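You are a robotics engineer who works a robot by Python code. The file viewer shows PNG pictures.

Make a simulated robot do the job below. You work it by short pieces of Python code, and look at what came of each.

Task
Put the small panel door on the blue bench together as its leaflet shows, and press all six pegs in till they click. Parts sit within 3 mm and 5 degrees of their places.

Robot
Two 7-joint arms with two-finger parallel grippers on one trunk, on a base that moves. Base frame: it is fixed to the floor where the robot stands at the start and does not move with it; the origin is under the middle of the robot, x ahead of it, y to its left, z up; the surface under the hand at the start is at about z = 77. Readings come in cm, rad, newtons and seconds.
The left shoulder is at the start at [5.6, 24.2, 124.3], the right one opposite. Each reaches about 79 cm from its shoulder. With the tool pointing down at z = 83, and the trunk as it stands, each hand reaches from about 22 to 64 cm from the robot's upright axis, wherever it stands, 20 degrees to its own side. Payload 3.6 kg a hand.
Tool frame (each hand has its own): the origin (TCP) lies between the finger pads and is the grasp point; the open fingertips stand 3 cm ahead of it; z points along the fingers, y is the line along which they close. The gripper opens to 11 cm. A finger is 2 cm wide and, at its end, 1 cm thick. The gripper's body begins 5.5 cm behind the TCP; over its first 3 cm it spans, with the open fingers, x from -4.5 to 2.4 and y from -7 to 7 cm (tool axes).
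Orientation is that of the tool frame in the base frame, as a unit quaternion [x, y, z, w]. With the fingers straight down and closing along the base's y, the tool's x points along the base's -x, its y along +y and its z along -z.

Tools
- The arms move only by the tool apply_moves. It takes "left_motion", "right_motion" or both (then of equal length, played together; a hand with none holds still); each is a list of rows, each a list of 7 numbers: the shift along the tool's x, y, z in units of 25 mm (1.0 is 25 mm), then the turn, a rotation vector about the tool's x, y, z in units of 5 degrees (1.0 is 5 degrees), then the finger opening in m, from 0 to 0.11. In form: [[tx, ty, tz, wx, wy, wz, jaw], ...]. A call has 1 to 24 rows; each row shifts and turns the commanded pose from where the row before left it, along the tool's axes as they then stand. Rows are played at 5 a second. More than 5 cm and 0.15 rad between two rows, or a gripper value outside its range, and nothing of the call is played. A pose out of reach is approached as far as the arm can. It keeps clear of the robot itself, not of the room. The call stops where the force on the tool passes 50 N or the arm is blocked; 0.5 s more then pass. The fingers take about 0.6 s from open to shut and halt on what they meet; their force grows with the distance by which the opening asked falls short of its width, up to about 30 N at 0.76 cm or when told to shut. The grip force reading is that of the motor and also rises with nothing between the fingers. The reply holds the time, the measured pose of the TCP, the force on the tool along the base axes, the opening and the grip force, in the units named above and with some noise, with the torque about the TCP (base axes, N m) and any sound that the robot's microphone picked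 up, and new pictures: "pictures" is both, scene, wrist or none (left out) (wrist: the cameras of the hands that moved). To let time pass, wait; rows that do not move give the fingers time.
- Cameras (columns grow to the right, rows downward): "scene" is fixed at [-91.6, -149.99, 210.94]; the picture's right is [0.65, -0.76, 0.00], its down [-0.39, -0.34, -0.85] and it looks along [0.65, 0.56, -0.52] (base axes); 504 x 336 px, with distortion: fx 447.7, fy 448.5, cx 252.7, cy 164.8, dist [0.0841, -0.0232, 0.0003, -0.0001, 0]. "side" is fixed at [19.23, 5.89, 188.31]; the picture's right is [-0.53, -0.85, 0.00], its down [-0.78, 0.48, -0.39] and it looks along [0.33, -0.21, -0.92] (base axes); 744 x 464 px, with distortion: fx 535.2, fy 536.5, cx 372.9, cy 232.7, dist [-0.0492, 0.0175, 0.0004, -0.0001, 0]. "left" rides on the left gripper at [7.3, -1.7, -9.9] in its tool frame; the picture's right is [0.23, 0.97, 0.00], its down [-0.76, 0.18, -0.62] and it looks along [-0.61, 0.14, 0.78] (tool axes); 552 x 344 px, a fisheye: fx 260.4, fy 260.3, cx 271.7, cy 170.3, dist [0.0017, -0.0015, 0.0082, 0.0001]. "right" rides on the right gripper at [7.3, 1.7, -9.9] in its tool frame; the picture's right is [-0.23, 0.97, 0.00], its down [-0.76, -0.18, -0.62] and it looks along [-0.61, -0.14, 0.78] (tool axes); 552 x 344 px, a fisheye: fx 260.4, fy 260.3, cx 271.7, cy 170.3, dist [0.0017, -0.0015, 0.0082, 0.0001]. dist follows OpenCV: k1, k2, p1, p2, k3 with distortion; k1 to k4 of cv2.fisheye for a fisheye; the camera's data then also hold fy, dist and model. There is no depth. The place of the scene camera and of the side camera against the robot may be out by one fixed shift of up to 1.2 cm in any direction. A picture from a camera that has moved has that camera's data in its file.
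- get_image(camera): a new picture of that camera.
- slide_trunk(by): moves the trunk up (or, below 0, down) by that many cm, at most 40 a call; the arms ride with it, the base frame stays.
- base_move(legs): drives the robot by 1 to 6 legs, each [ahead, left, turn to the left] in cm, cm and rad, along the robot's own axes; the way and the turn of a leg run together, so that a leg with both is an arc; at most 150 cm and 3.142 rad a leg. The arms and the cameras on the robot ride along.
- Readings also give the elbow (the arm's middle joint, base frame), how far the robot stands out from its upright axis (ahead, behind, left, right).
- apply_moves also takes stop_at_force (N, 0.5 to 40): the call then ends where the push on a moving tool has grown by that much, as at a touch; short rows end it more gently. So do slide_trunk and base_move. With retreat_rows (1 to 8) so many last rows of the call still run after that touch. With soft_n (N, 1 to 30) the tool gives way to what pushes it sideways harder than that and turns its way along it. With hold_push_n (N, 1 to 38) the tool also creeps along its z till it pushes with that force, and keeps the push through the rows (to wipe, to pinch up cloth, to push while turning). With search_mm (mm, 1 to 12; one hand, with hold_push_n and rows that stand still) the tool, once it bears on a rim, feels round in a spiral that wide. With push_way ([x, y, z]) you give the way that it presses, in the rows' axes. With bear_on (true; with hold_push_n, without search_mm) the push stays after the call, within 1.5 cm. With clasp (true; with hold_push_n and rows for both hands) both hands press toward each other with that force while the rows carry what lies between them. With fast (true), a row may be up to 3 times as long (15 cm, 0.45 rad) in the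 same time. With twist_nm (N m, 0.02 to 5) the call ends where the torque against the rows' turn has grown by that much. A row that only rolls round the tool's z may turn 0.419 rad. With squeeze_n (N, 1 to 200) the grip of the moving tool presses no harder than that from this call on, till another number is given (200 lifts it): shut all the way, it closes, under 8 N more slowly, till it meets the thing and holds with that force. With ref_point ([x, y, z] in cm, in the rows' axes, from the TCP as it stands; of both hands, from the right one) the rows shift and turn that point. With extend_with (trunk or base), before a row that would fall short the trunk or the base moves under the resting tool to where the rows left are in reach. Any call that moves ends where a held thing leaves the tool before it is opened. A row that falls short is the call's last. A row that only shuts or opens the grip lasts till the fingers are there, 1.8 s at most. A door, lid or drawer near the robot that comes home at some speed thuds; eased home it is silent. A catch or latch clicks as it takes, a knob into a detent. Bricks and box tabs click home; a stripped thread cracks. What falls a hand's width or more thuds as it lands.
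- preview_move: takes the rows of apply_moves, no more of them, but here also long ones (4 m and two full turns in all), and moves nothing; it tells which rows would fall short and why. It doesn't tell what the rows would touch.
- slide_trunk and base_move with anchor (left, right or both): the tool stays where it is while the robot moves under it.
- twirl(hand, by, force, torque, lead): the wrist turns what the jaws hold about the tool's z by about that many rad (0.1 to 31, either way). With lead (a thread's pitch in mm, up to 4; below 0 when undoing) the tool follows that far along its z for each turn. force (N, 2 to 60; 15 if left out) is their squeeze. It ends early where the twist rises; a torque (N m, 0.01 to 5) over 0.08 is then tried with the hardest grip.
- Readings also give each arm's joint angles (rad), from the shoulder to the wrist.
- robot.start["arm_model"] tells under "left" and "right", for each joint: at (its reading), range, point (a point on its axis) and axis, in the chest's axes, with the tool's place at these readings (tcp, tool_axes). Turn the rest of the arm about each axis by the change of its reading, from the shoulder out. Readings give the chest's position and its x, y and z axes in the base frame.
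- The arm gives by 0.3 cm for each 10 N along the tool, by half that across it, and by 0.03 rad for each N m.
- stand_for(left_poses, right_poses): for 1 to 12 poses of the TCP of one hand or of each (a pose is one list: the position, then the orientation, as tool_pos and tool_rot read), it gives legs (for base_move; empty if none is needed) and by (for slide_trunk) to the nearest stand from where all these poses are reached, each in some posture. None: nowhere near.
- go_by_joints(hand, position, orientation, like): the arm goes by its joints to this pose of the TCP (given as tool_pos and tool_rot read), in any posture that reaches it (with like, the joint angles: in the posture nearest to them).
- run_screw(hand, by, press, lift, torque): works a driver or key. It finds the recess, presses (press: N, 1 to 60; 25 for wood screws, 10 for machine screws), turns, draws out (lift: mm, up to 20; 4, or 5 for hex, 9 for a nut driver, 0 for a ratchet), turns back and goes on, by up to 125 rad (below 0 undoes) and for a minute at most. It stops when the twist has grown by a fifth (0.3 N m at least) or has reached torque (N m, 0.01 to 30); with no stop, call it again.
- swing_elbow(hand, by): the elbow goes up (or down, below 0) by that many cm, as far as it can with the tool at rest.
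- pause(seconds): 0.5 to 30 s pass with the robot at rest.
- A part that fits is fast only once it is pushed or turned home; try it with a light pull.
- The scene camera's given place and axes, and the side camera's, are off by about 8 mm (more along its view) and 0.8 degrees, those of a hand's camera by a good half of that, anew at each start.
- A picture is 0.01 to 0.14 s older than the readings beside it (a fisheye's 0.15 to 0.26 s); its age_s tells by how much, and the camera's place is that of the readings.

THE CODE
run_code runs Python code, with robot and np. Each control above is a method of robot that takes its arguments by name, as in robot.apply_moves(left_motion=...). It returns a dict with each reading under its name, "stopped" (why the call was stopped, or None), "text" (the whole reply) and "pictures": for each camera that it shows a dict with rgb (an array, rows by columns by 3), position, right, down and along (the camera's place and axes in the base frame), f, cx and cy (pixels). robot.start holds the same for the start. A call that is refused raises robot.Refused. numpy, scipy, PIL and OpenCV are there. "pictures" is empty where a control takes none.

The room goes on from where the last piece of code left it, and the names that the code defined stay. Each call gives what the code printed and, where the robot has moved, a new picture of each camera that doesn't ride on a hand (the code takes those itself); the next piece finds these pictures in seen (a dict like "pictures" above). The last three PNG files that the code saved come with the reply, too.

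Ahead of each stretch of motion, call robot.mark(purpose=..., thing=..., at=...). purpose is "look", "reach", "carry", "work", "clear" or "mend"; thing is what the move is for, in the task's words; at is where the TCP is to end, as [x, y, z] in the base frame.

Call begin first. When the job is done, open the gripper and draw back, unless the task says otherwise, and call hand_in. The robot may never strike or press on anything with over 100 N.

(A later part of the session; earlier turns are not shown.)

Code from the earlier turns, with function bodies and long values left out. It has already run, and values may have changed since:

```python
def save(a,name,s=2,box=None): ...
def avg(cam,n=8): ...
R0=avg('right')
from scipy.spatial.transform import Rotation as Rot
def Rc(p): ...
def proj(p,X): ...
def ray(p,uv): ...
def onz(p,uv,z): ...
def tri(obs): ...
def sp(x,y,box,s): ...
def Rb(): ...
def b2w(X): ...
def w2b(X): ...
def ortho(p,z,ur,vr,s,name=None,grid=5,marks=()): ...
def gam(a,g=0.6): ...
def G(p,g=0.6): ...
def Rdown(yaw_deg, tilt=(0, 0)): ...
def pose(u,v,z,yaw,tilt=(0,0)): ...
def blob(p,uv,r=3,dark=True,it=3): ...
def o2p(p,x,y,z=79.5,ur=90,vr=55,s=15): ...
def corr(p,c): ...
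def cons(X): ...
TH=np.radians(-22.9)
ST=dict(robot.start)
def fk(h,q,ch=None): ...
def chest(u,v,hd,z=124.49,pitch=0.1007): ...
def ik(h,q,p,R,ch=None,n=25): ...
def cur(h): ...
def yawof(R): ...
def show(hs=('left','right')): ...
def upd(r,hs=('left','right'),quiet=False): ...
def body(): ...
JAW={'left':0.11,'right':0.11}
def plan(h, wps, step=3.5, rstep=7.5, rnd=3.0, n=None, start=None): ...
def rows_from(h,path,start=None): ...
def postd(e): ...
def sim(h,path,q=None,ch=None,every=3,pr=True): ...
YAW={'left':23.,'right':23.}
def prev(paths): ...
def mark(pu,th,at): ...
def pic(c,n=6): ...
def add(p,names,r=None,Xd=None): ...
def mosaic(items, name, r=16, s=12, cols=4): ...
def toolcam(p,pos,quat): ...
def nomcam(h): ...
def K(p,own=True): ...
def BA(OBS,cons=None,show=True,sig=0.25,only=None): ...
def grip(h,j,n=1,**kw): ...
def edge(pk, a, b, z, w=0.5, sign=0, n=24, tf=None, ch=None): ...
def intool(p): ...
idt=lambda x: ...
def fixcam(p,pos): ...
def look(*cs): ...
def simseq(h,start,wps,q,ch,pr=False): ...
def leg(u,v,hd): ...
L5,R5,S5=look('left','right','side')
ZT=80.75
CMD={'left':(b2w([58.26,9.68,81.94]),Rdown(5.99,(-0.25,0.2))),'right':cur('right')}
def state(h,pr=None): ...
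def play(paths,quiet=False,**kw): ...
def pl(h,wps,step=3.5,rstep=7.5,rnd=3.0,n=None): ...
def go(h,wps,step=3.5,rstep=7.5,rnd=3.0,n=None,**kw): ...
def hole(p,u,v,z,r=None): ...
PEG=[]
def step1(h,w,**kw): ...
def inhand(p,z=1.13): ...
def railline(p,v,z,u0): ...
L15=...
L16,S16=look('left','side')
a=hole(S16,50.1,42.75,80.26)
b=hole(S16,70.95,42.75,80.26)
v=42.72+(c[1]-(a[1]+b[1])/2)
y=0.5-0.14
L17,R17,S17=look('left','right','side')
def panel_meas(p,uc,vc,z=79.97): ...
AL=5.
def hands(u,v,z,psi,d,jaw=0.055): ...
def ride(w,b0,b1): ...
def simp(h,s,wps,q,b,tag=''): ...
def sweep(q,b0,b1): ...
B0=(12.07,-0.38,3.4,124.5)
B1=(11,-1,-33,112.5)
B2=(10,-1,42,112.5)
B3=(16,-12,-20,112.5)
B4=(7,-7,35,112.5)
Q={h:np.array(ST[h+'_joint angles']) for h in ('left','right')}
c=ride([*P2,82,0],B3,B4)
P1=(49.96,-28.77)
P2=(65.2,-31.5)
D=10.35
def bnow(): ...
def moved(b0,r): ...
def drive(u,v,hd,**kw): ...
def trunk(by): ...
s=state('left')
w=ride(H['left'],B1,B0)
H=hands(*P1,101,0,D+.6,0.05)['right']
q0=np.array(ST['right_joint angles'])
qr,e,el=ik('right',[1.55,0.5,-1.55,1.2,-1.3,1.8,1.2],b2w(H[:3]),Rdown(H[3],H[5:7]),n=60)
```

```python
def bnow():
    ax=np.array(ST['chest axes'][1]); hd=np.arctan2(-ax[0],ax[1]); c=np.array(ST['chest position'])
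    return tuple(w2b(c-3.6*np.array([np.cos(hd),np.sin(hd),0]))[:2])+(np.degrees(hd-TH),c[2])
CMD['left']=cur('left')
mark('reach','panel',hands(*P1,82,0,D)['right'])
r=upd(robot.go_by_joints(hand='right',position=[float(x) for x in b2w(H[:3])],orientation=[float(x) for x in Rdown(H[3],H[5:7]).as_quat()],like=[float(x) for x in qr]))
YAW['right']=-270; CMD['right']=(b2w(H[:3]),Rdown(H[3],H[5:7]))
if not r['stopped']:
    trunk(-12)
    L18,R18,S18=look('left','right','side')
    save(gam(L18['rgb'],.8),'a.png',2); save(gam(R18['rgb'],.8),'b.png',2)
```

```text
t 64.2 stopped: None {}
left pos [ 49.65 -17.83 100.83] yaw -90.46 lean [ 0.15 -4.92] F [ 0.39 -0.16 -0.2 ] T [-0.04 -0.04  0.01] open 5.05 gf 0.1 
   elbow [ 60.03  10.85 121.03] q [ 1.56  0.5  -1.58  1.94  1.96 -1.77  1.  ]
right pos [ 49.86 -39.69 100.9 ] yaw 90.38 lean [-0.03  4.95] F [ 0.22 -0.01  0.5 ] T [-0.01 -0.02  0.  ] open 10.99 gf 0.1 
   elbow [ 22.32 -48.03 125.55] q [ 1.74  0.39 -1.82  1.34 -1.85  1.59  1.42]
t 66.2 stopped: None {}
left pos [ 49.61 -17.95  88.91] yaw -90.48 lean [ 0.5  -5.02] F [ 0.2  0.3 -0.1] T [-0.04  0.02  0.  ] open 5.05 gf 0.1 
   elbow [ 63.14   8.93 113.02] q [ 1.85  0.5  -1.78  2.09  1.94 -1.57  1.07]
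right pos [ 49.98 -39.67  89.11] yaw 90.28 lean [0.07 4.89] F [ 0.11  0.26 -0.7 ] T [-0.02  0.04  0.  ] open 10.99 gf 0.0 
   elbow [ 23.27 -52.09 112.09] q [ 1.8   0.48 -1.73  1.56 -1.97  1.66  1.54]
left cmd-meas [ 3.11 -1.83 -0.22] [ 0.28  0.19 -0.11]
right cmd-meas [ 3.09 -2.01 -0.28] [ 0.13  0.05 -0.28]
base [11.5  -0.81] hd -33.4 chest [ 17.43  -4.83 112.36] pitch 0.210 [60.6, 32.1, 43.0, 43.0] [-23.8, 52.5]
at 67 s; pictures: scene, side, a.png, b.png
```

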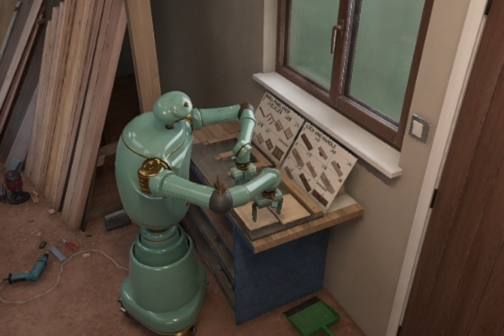

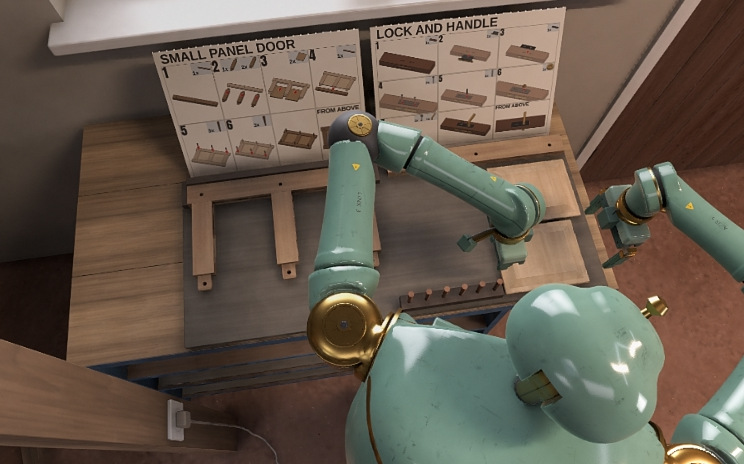

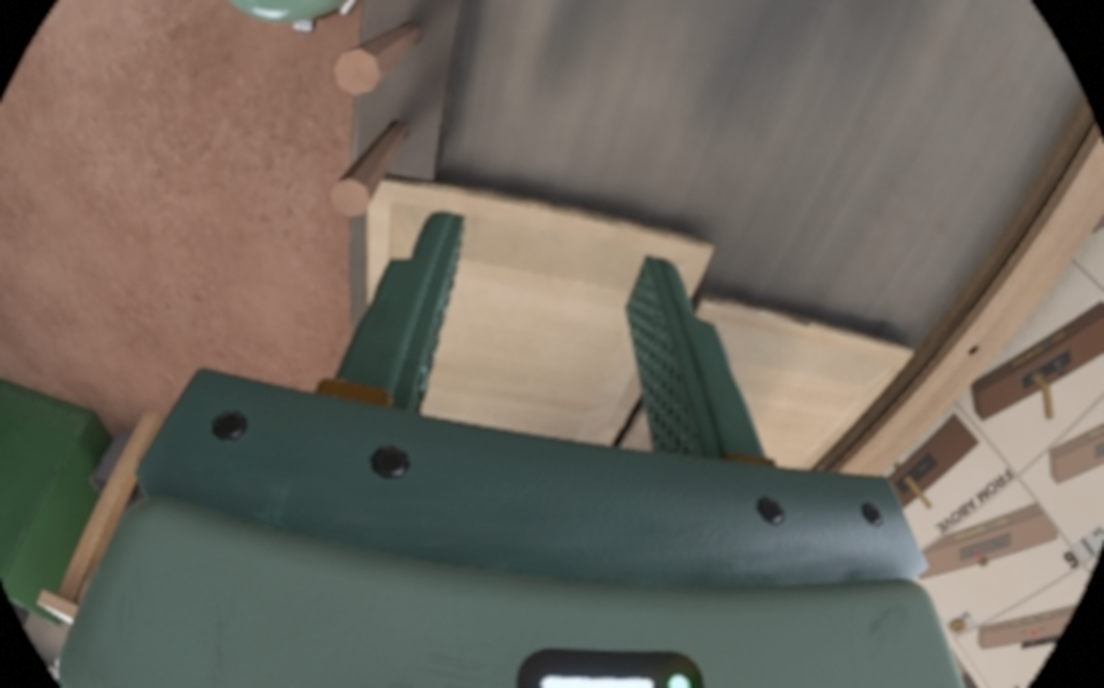

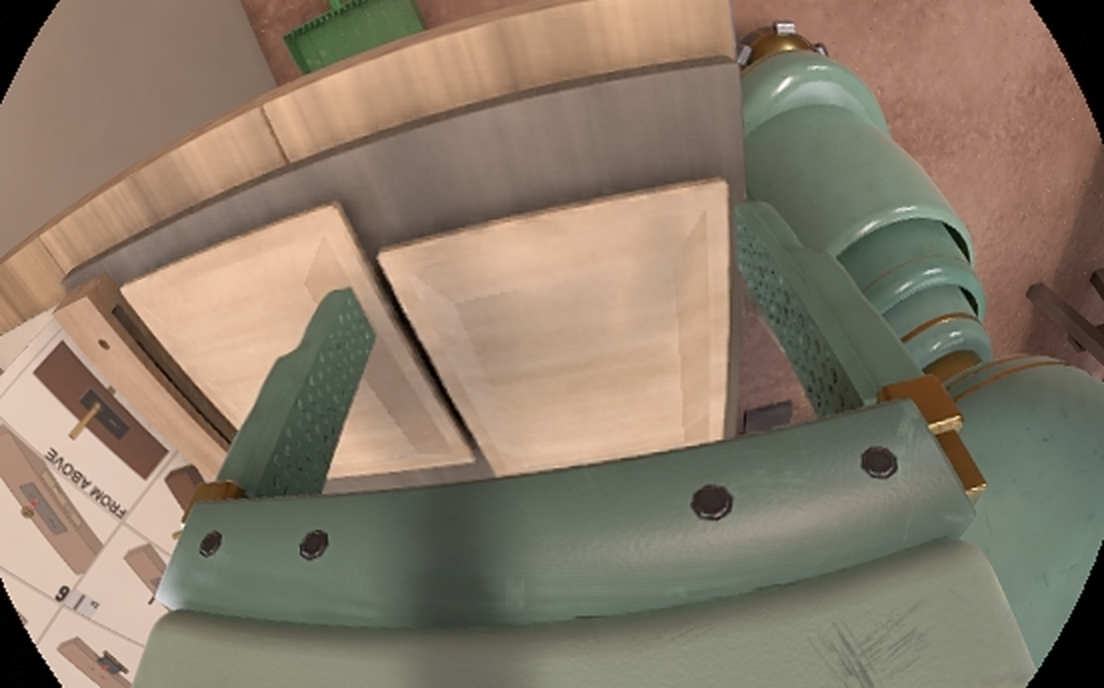

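```python
CO=7.3
def chest(u,v,hd,z=112.36,pitch=0.21):
    Rz=Rot.from_euler('z',TH+np.radians(hd)); return b2w([u,v,z])+Rz.apply([CO,0,0]),(Rz*Rot.from_euler('y',pitch)).as_matrix()
def bnow():
    ax=np.array(ST['chest axes'][1]); hd=np.arctan2(-ax[0],ax[1]); c=np.array(ST['chest position'])
    return tuple(w2b(c-CO*np.array([np.cos(hd),np.sin(hd),0]))[:2])+(np.degrees(hd-TH),c[2])
for h in CMD: CMD[h]=cur(h)
print(bnow())
print('L',edge(K(L18),(46.5,-19.65),(56.5,-19.65),79.95,sign=-1),edge(K(L18),(42.65,-20.2),(42.65,-24),79.9,sign=-1,n=8),hole(L18,76.26,-20.5,80.64))
print('R',edge(K(R18),(43.5,-37.9),(56.5,-37.9),79.95,sign=1),edge(K(R18),(42.65,-37),(42.65,-25),79.9,sign=-1),edge(K(R18),(57.28,-37),(57.28,-25),79.9,sign=1),hole(R18,76.27,-38.29,80.64))
ortho(K(L18),79.95,(38,62),(-30,-10),36,'a.png',grid=1); ortho(K(R18),79.95,(38,62),(-46,-26),36,'b.png',grid=1)
B1=bnow(); B2=(8,-2,42,112.36)
Q={h:np.array(ST[h+'_joint angles']) for h in ('left','right')}
for h in Q: Q[h]=simp(h,state(h),[hands(*P1,82,0,D)[h],hands(58,-28.8,85.5,0,D)[h]],Q[h],B1,'P1')
print('sweep',sweep(Q['left'],B1,B2)); c=ride([58,-28.8,85.5,0],B1,B2); print(c)
for h in Q:
    Q[h]=simp(h,hands(*c,D)[h],[hands(43,33.9,82,90,D)[h]],Q[h],B2,'bayL')
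    Q[h]=simp(h,hands(43,33.9,82,90,D)[h],[hands(50,33.9,82,90,D)[h]],Q[h],B2,'bayL in')
Q['left']=simp('left',hands(50,33.9,82,90,D)['left'],[hands(64.5,33.9,82,90,D)['left']],Q['left'],B2,'push')
```

```text
(np.float64(11.384634579452303), np.float64(-0.8183985208767234), np.float64(-33.581557094191425), np.float64(112.35))
L (array([ 46.5 , -19.51]), array([ 56.5 , -19.53]), -0.11, 0.037) (array([ 42.53, -20.2 ]), array([ 42.33, -24.  ]), -93.14, 0.33) [ 76.49 -20.61  80.64]
R (array([ 43.5 , -38.05]), array([ 56.5 , -38.09]), -0.18, 0.059) (array([ 42.65, -37.  ]), array([ 42.66, -25.  ]), 89.95, 0.02) (array([ 57.27, -37.  ]), array([ 57.29, -25.  ]), 89.94, 0.02) [ 76.35 -38.25  80.64]
P1 left [ 58.   -18.45  85.5  -90.  ] q [ 1.74  0.57 -1.76  1.85  1.9  -1.54  0.76] err 0.00 el [ 63.56  11.   110.31] post 54
P1 right [  58.    -39.15   85.5  -270.  ] q [ 1.72  0.19 -1.74  1.05 -1.93  1.63  1.34] err 0.00 el [ 29.95 -45.74 109.61] post 99
sweep 6.942369479733088
[np.float64(46.707569614468824), np.float64(36.17965910231152), np.float64(85.51000000000002), np.float64(75.58155709419142)]
bayL left [32.65 33.9  82.    0.  ] q [ 1.7   0.57 -1.86  2.05  1.72 -1.48  1.23] err 0.01 el [  9.41  51.42 108.98] post 15
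bayL in left [39.65 33.9  82.    0.  ] q [ 1.69  0.39 -1.81  1.77  1.8  -1.48  1.12] err 0.00 el [ 14.49  48.97 108.56] post 12
bayL right [  53.35   33.9    82.   -180.  ] q [ 1.67  0.14 -1.77  1.08 -1.94  1.57  1.19] err 0.01 el [ 55.12   5.78 107.85] post 55
bayL in right [  60.35   33.9    82.   -180.  ] q [ 1.66  0.1  -1.78  0.75 -1.88  1.61  0.89] err 0.01 el [ 54.19   6.82 107.55] post 53
push left [54.15 33.9  82.    0.  ] q [ 1.62 -0.06 -1.71  0.93  1.94 -1.54  0.74] err 0.00 el [ 24.57  38.94 106.65] post 12
at 67 s; pictures: a.png, b.png
```

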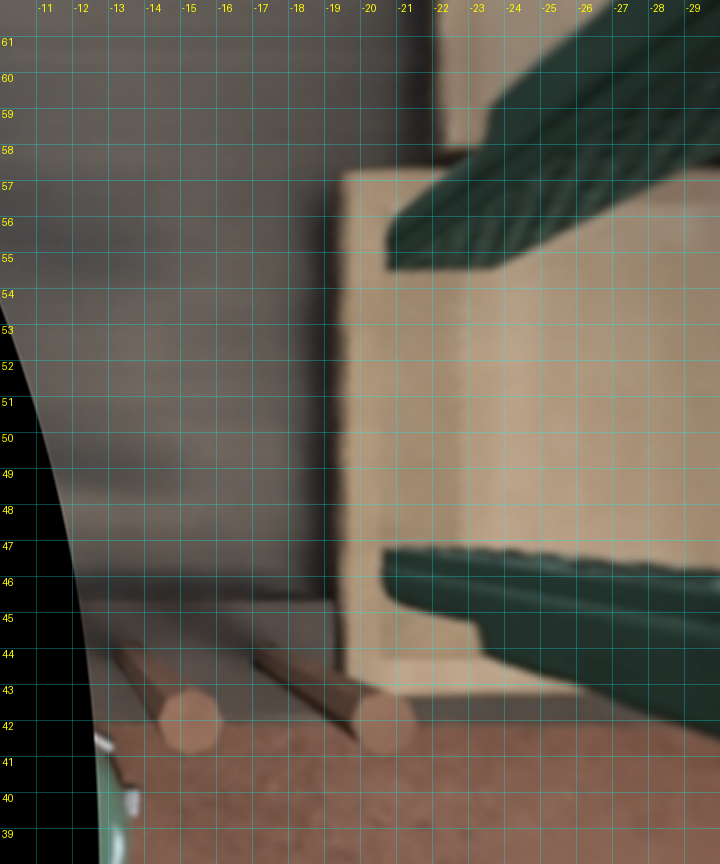

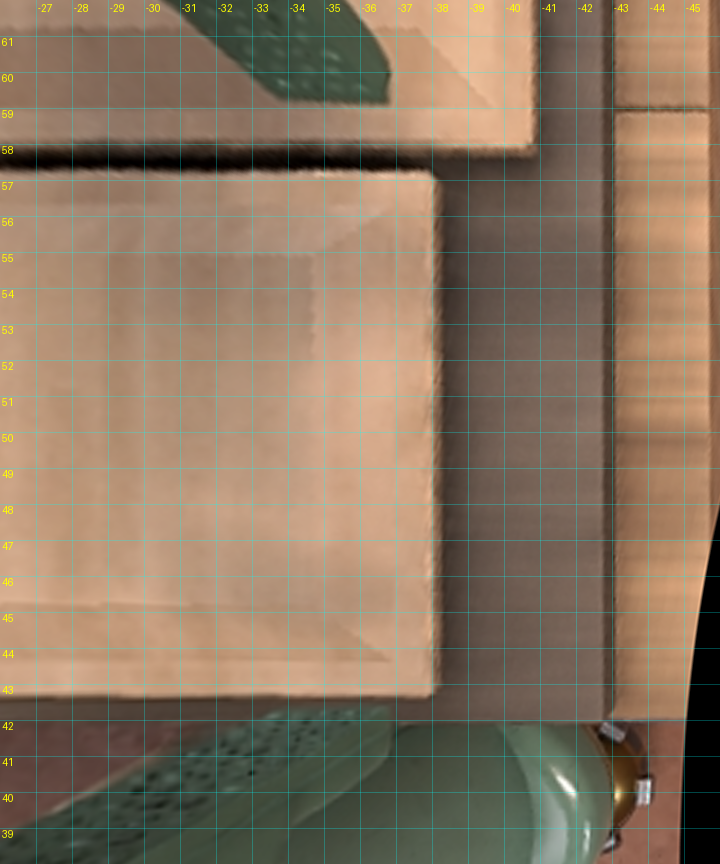

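```python
mark('reach','panel',hands(*P1,82,0,D)['left'])
upd(robot.swing_elbow(hand='left',by=14),('left',))
def both(wl,wr,step=3.5,rstep=7.5,rnd=3.0,**kw):
    n=max(len(pl('left',wl,step,rstep,rnd)),len(pl('right',wr,step,rstep,rnd)))
    return play({'left':pl('left',wl,step,rstep,rnd,n),'right':pl('right',wr,step,rstep,rnd,n)},**kw)
def HH(u,v,z,psi,d):
    H=hands(u,v,z,psi,d); H['left'][4]=0.05; H['right'][4]=0.07; return H
a=HH(*P1,86.5,0,D+.45); b=HH(*P1,82.05,0,D+.35)
both([a['left'],b['left']],[a['right'],b['right']],step=1.8)
L19,R19=look('left','right'); show()
save(gam(L19['rgb'],.8),'a.png',2); save(gam(R19['rgb'],.8),'b.png',2)
Q={h:np.array(ST[h+'_joint angles']) for h in ('left','right')}
for h in Q: Q[h]=simp(h,state(h),[hands(58,-28.8,85.5,0,D)[h]],Q[h],B1,'P1')
print('sweep',sweep(Q['left'],B1,B2))
```

```text
t 68.1 stopped: None {}
left pos [ 49.7  -17.9   88.96] yaw -90.56 lean [ 0.15 -4.92] F [0.79 1.2  0.5 ] T [-0.02  0.02  0.01] open 5.05 gf 0.1 
   elbow [ 57.78   3.38 127.4 ] q [ 2.37  0.23 -2.36  2.09  2.03 -0.84  0.78]
t 70.5 stopped: None {}
left pos [ 49.91 -18.16  82.08] yaw -90.13 lean [-0.06 -5.05] F [-0.93  0.15  0.1 ] T [-0.01  0.03 -0.01] open 5.05 gf 0.1 
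   elbow [ 61.66   4.12 117.68] q [ 2.03  0.32 -2.23  2.01  1.76 -1.03  0.95]
right pos [ 50.03 -39.33  82.05] yaw 89.87 lean [0.15 4.99] F [ 0.24  0.21 -0.4 ] T [-0.01 -0.02 -0.01] open 7.0 gf 0.1 
   elbow [ 23.85 -51.68 108.23] q [ 1.67  0.45 -1.75  1.5  -2.03  1.53  1.59]
left pos [ 49.85 -18.13  82.03] yaw -90.13 lean [-0.06 -5.05] F [-0.36 -0.69 -0.4 ] T [ 0.02 -0.   -0.01] open 5.05 gf 0.0 
   elbow [ 61.56   3.88 118.05] q [ 2.03  0.32 -2.23  2.02  1.76 -1.03  0.95]
right pos [ 50.04 -39.33  82.05] yaw 89.87 lean [0.15 4.99] F [-0.5 -0.1  0.3] T [-0.    0.01  0.  ] open 7.0 gf 0.0 
   elbow [ 23.85 -51.68 108.23] q [ 1.67  0.45 -1.75  1.5  -2.03  1.53  1.59]
P1 left [ 58.   -18.45  85.5  -90.  ] q [ 2.07  0.45 -2.2   1.85  1.99 -1.11  0.61] err 0.00 el [ 62.37   7.95 118.8 ] post 56
P1 right [  58.    -39.15   85.5  -270.  ] q [ 1.72  0.19 -1.74  1.05 -1.93  1.63  1.34] err 0.00 el [ 29.95 -45.74 109.61] post 99
sweep 8.761885863488983
at 71 s; pictures: scene, side, a.png, b.png
```

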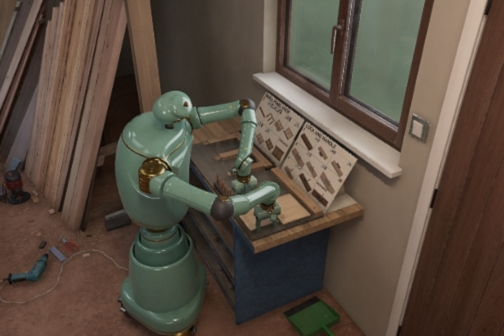

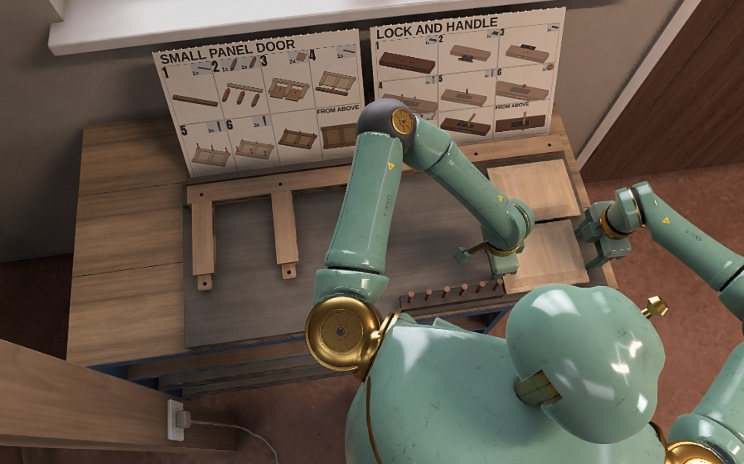

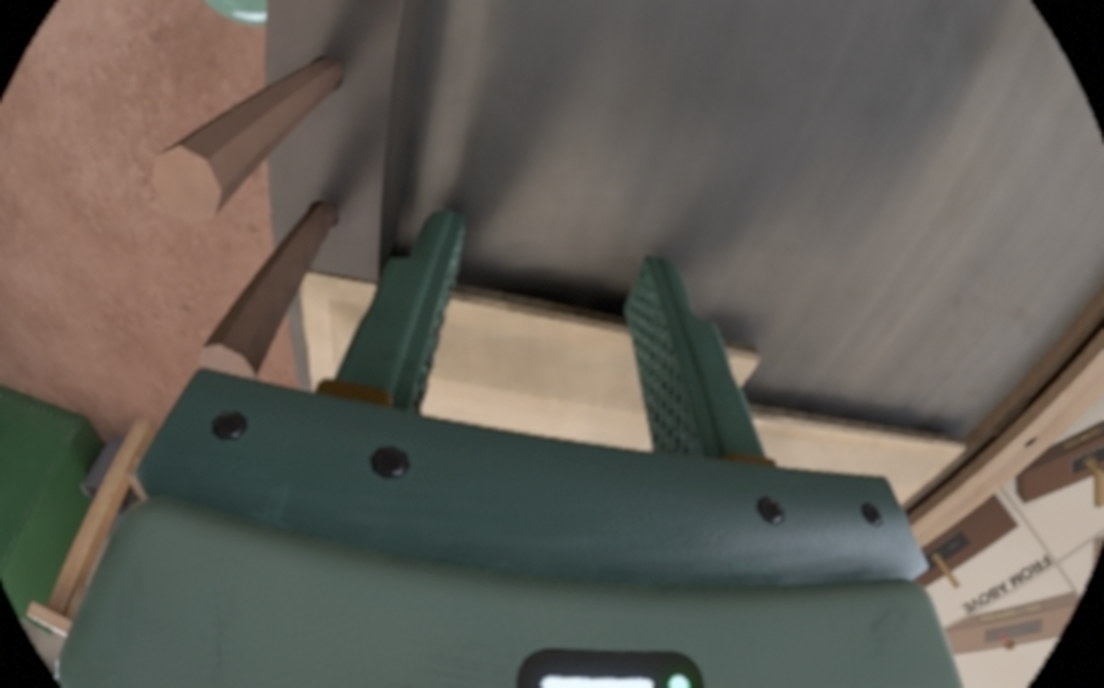

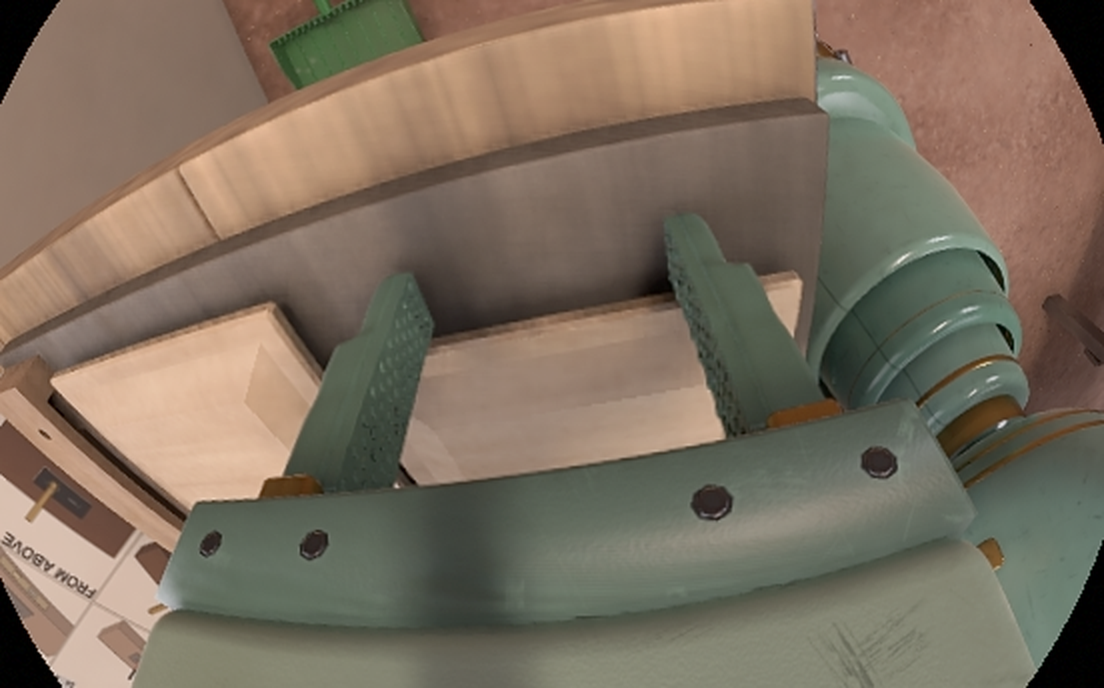

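```python
def mid(): return (cur('left')[0]+cur('right')[0])/2
def clasp_rows(rel):
    # rel: rows of (du,dv,dz,dpsi), cumulative, bench frame
    out={}
    for h in CMD:
        R0=CMD[h][1]; rows=[]; pr=np.zeros(4)
        for w in np.array(rel,float):
            R=Rot.from_euler('z',np.radians(pr[3]))*R0; d=w-pr
            rows.append([float(x) for x in list(R.inv().apply(b2w(d[:3]))/2.5)+list(R.inv().apply([0,0,d[3]/5]))+[JAW[h]]]); pr=w
        out[h+'_motion']=rows
    out['ref_point']=[float(x) for x in cur('right')[1].inv().apply(mid()-cur('right')[0])]
    return out
def clasp(rel,F=15,**kw):
    r=upd(robot.apply_moves(**clasp_rows(rel),hold_push_n=F,clasp=True,**kw))
    for h in CMD:
        YAW[h]+=rel[-1][3]; CMD[h]=cur(h) if r['stopped'] else (cur(h)[0],Rot.from_euler('z',np.radians(rel[-1][3]))*CMD[h][1])
    d=w2b(cur('left')[0]-cur('right')[0]); print('mid',w2b(mid()),'span %.2f psi %.2f dz %.2f'%(np.linalg.norm(d),np.degrees(np.arctan2(-d[0],d[1])),d[2]))
    return r
r=clasp([(0,0,-0.08,0)]*8); print(r['text'][-400:])
```

```text
t 72.8 stopped: None {'left_mean force': [7.71, 14.62, 4.89], 'right_mean force': [-5.81, -12.56, 0.71]}
left pos [ 50.02 -18.39  81.9 ] yaw -90.04 lean [ 0.01 -4.13] F [ 2.15 17.52  6.  ] T [ 0.32 -0.03  0.05] open 5.05 gf 0.5 
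   elbow [ 61.07   3.71 117.73] q [ 2.03  0.3  -2.23  2.    1.78 -1.04  0.94]
right pos [ 50.12 -39.17  82.03] yaw 89.81 lean [0.28 3.94] F [ -0.59 -14.8    0.3 ] T [-0.31  0.06  0.17] open 7.01 gf 0.5 
   elbow [ 24.17 -51.22 108.42] q [ 1.67  0.44 -1.76  1.5  -2.05  1.54  1.6 ]
mid [ 50.07 -28.78  81.97] span 20.79 psi 0.29 dz -0.13
6.59, 108.42]
left joints allow a turn about the tool's z of: [4.014, -2.269]
right joints allow a turn about the tool's z of: [1.745, -4.538]
trunk travel left (down, up): [-23.8, 52.5]
robot x, y, heading: [10.28, -5.22, -0.982]
stands out: [60.0, 32.1, 38.2, 41.9]
chest position: [14.37, -11.32, 112.44]
chest axes: [[0.54, -0.8153, -0.2092], [0.8337, 0.5523, -0.0002], [0.1157, -0.1742, 0.9779]]
at 73 s; pictures: scene, side
```

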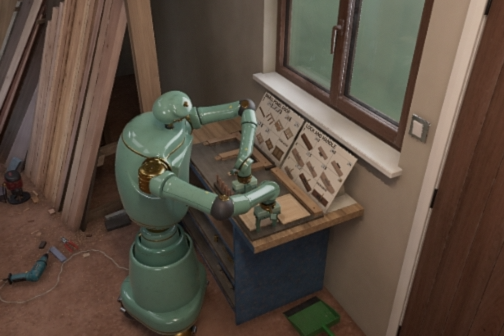

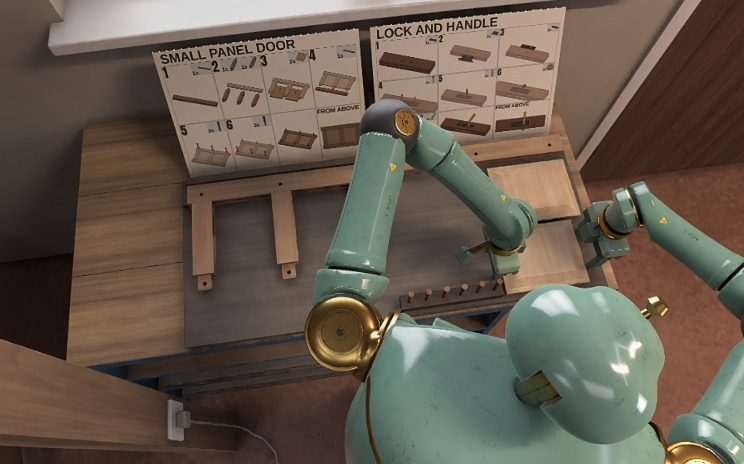

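```python
def relpath(wps,step=1.5,rstep=3.5,rnd=1.2):
    return plan('left',[list(w)+[0] for w in wps],step,rstep,rnd,start=[0,0,0,0,0])[:,:4]
L20=pic('left'); R20=pic('right')
mark('carry','panel',hands(43,33.9,82,90,D)['left'])
r=clasp(relpath([(0,0,3.8,0),(5,0,3.8,0)],step=1.2,rnd=1.0))
L21,R21,S21=look('left','right','side'); show()
save(np.vstack([gam(L20['rgb'][60:260],.8),gam(L21['rgb'][60:260],.8)]),'a.png',2.5); save(np.vstack([gam(R20['rgb'][60:260],.8),gam(R21['rgb'][60:260],.8)]),'b.png',2.5)
```

```text
t 75.3 stopped: None {}
left pos [ 54.92 -18.59  85.41] yaw -90.19 lean [-0.19 -4.  ] F [ 0.59 14.8  -2.7 ] T [ 0.38 -0.06 -0.05] open 5.05 gf 0.4 
   elbow [ 61.77   7.   119.25] q [ 2.08  0.41 -2.19  1.92  1.96 -1.12  0.72]
right pos [ 55.08 -39.19  85.66] yaw 89.81 lean [0.12 3.91] F [ -0.17 -15.27  -2.  ] T [-0.39  0.06  0.13] open 7.01 gf 0.3 
   elbow [ 27.66 -48.32 110.34] q [ 1.73  0.3  -1.74  1.27 -1.98  1.62  1.46]
mid [ 55.   -28.89  85.53] span 20.60 psi 0.44 dz -0.25
left pos [ 54.93 -18.57  85.41] yaw -90.19 lean [-0.19 -4.  ] F [ 0.67 14.61 -1.8 ] T [ 0.34 -0.02 -0.03] open 5.05 gf 0.2 
   elbow [ 61.77   7.   119.25] q [ 2.08  0.41 -2.19  1.92  1.96 -1.12  0.72]
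right pos [ 55.08 -39.17  85.68] yaw 89.81 lean [0.12 3.91] F [ -0.14 -14.82  -1.4 ] T [-0.38 -0.01  0.11] open 7.01 gf 0.2 
   elbow [ 27.66 -48.32 110.34] q [ 1.73  0.3  -1.74  1.27 -1.98  1.62  1.46]
at 76 s; pictures: scene, side, a.png, b.png
```

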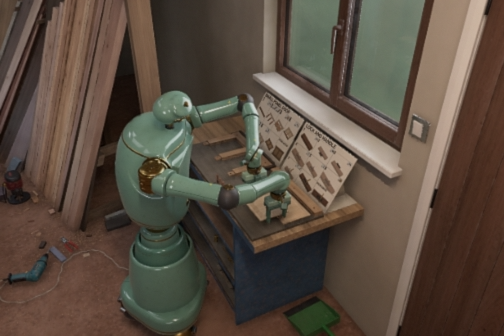

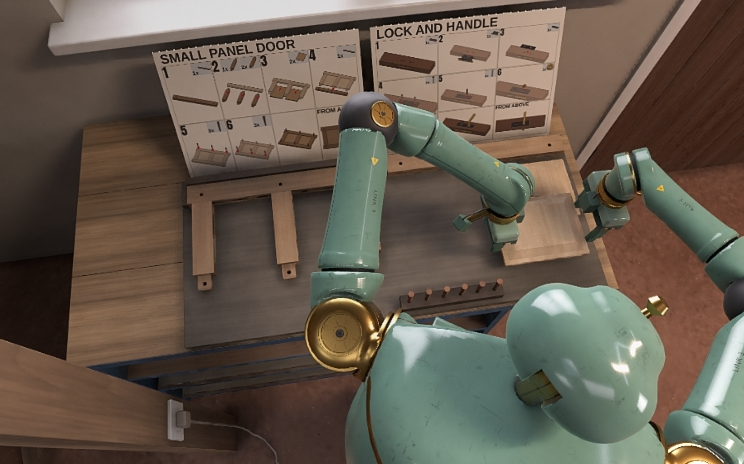

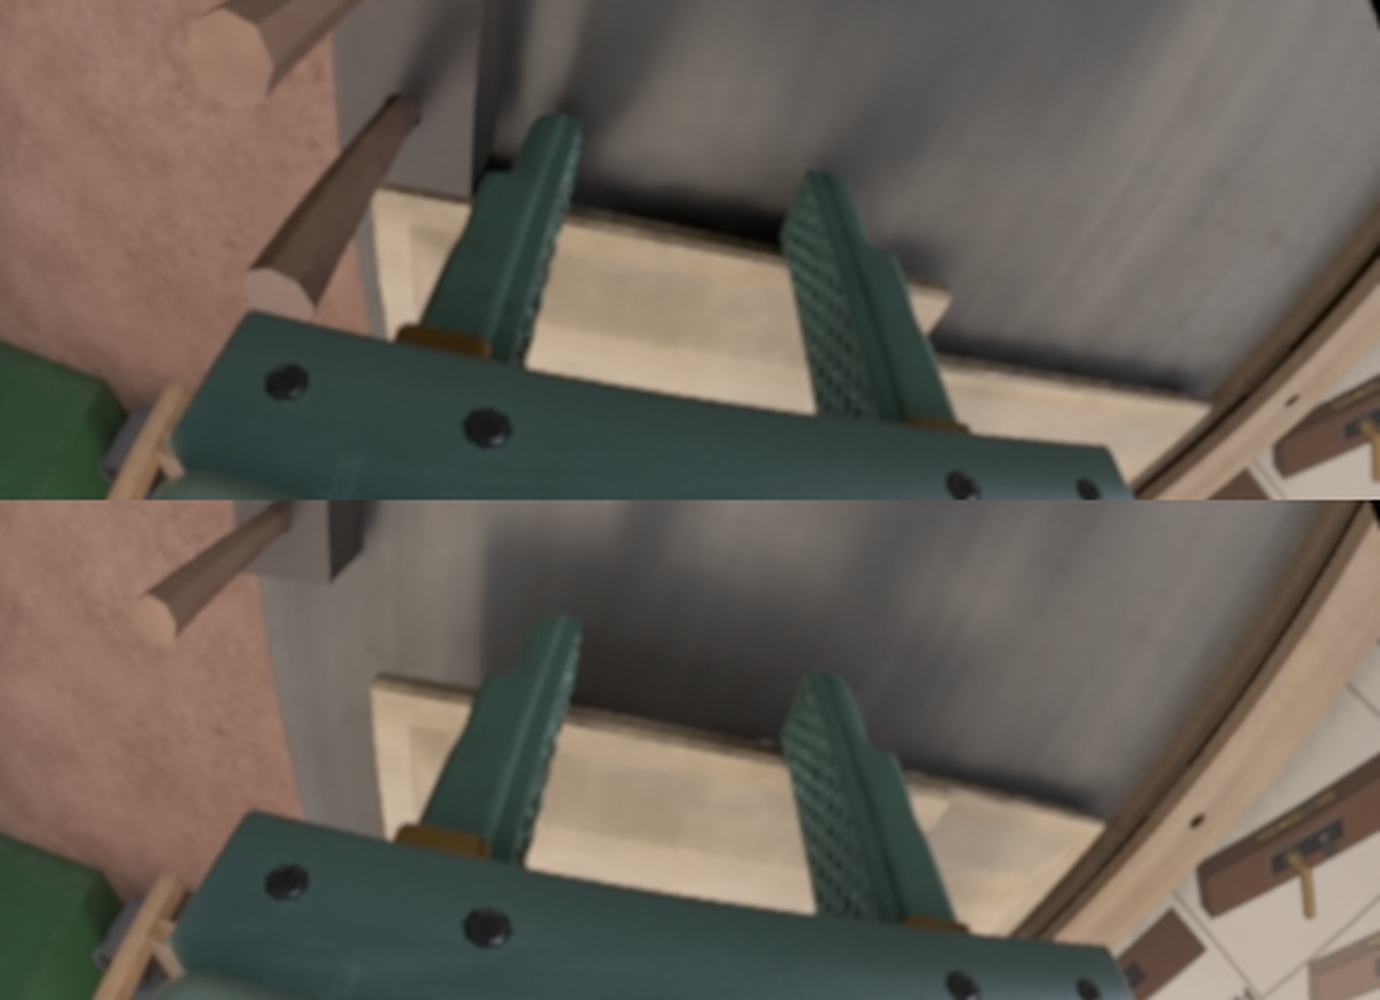

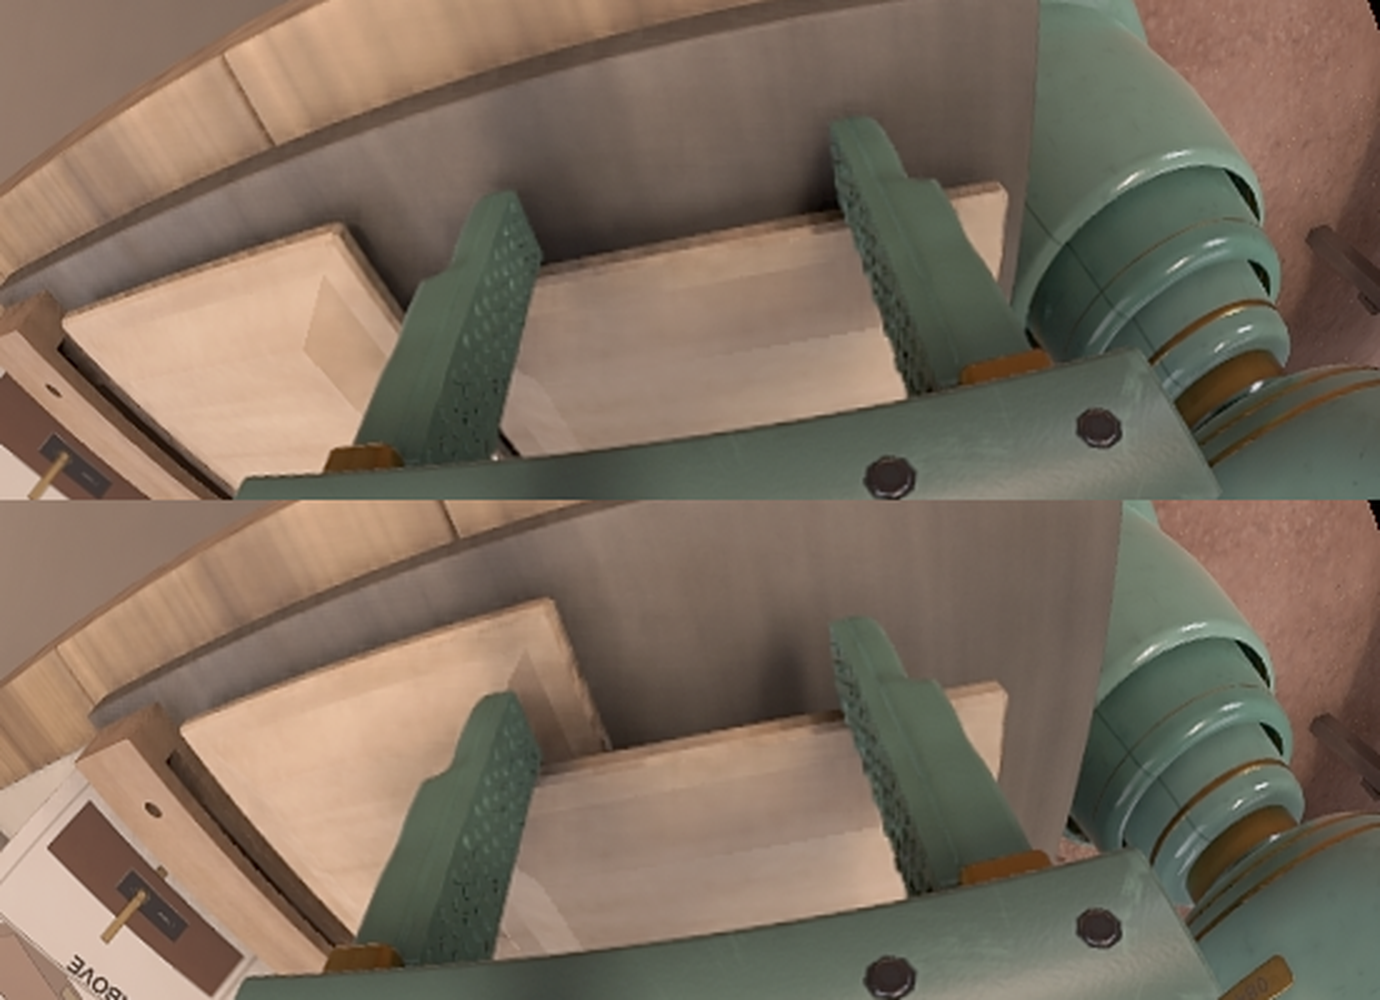

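```python
def corners(p,uvs,x=-1.1):
    k=intool(p); r=ray(k,uvs); t=(x-k['position'][0])/r[:,0]; return k['position']+r*t[:,None]
print(corners(L21,[(372/2.5,60+(682-500)/2.5),(951/2.5,60+(791-500)/2.5)]),corners(R21,[(1007/2.5,60+(692-500)/2.5)]),corners(R20,[(1007/2.5,60+(192)/2.5)]))
B1=bnow(); m=w2b(mid())
def check_drive(B1,B2,m,psi,vt):
    dm=99
    for t in np.linspace(0,1,40):
        b=np.array(B1)+t*(np.array(B2)-B1); c=ride([*m,psi],B1,b)
        for pg in PEG:
            l=Rot.from_euler('z',-np.radians(c[3])).apply([pg[0]-c[0],pg[1]-c[1],0]); dm=min(dm,np.hypot(max(abs(l[0])-7.4,0),max(abs(l[1])-11.5,0))-0.65)
    Q={h:np.array(ST[h+'_joint angles']) for h in ('left','right')}
    print(B2,'peg clearance %.1f'%dm,'post %.1f'%sweep(Q['left'],B1,B2),np.array(c))
    for h in Q:
        Q[h]=simp(h,hands(*c,D)[h],[hands(43,vt,82,90,D)[h]],Q[h],B2,'bay')
        Q[h]=simp(h,hands(43,vt,82,90,D)[h],[hands(49,vt,82,90,D)[h]],Q[h],B2,'bay in')
    Q['left']=simp('left',hands(49,vt,82,90,D)['left'],[hands(64.5,vt,82,90,D)['left']],Q['left'],B2,'push')
for B2 in [(9,-4,45,B1[3]),(10,-5.5,48,B1[3])]: check_drive(B1,B2,m,0,33.87)
```

```text
[[-1.1  -7.15  2.17]
 [-1.1   7.39  2.32]] [[-1.1   7.41  2.11]] [[-1.1   7.41  2.11]]
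(9, -4, 45, np.float64(112.52)) peg clearance 3.1 post 10.7 [45.1  33.1  85.55 78.58]
bay left [32.65 33.87 82.    0.  ] q [ 2.05  0.4  -2.27  2.    1.76 -1.02  1.06] err 0.00 el [ 11.92  47.26 118.09] post 15
bay in left [38.65 33.87 82.    0.  ] q [ 1.99  0.26 -2.21  1.77  1.91 -1.05  0.93] err 0.00 el [ 15.73  45.3  116.9 ] post 14
bay right [  53.35   33.87   82.   -180.  ] q [ 1.66  0.16 -1.76  1.08 -1.95  1.57  1.23] err 0.00 el [ 56.03   5.77 107.83] post 55
bay in right [  59.35   33.87   82.   -180.  ] q [ 1.66  0.14 -1.77  0.83 -1.9   1.6   0.99] err 0.00 el [ 55.58   6.24 107.68] post 54
push left [54.15 33.87 82.    0.  ] q [ 1.76 -0.16 -2.05  0.85  2.24 -1.33  0.55] err 0.01 el [ 25.17  35.82 110.28] post 14
(10, -5.5, 48, np.float64(112.52)) peg clearance 3.1 post 11.6 [44.1  33.44 85.55 81.58]
bay left [32.65 33.87 82.    0.  ] q [ 2.03  0.39 -2.25  1.96  1.79 -1.03  0.97] err 0.01 el [ 10.63  45.74 117.73] post 17
bay in left [38.65 33.87 82.    0.  ] q [ 1.98  0.25 -2.19  1.72  1.93 -1.07  0.86] err 0.00 el [ 14.69  43.81 116.47] post 16
bay right [  53.35   33.87   82.   -180.  ] q [ 1.66  0.2  -1.76  1.11 -1.96  1.57  1.27] err 0.01 el [ 57.27   5.84 107.84] post 55
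bay in right [  59.35   33.87   82.   -180.  ] q [ 1.66  0.19 -1.76  0.88 -1.91  1.59  1.04] err 0.00 el [ 57.11   6.01 107.76] post 55
push left [54.15 33.87 82.    0.  ] q [ 1.74 -0.21 -2.03  0.77  2.25 -1.35  0.48] err 0.01 el [ 24.89  33.75 109.64] post 16
at 76 s; pictures: none, as the robot has not moved
```

```python
r=drive(9,-4,45)
L22,R22,S22=look('left','right','side'); show()
d=w2b(cur('left')[0]-cur('right')[0]); print('mid',w2b(mid()),np.linalg.norm(d),np.degrees(np.arctan2(-d[0],d[1])))
save(gam(L22['rgb'],.8),'a.png',2.5); save(gam(R22['rgb'],.8),'b.png',2.5)
ortho(K(R22),79.97,(42,64),(20,48),40,'c.png',grid=1);
```

```text
t 92.7 stopped: None {}
left pos [34.87 35.55 85.53] yaw -11.68 lean [ 4.   -0.87] F [-14.31   2.53  -1.6 ] T [ 0.14  0.34 -0.04] open 5.05 gf 0.1 
   elbow [ 11.58  47.5  119.4 ] q [ 2.08  0.41 -2.19  1.92  1.96 -1.12  0.72]
right pos [55.25 31.45 85.71] yaw 168.21 lean [-3.77  0.9 ] F [14.56 -2.86 -1.4 ] T [-0.11 -0.36  0.12] open 7.01 gf 0.0 
   elbow [ 58.59   2.74 109.98] q [ 1.73  0.3  -1.74  1.27 -1.98  1.62  1.46]
left cmd-meas [ 0.09 -0.1  -0.12] [-0.47 -0.77  0.13]
right cmd-meas [-0.08  0.04 -0.05] [0.55 0.99 0.24]
base [ 8.84 -3.45] hd 44.9 chest [ 14.03   1.61 112.52] pitch 0.210 [64.2, 31.8, 41.5, 37.7] [-23.8, 52.5]
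left pos [34.9  35.55 85.52] yaw -11.79 lean [ 3.88 -0.89] F [-14.61   3.49  -1.8 ] T [ 0.09  0.38 -0.03] open 5.05 gf 0.0 
   elbow [ 11.58  47.5  119.4 ] q [ 2.08  0.41 -2.19  1.92  1.96 -1.12  0.72]
right pos [55.27 31.45 85.69] yaw 168.21 lean [-3.77  0.9 ] F [14.73 -3.   -2.7 ] T [-0.13 -0.36  0.15] open 7.01 gf 1.0 
   elbow [ 58.59   2.74 109.98] q [ 1.73  0.3  -1.74  1.27 -1.98  1.62  1.46]
mid [45.08 33.5  85.6 ] 20.78369312706479 78.6058755037818
at 93 s; pictures: scene, side, a.png, b.png, c.png
```

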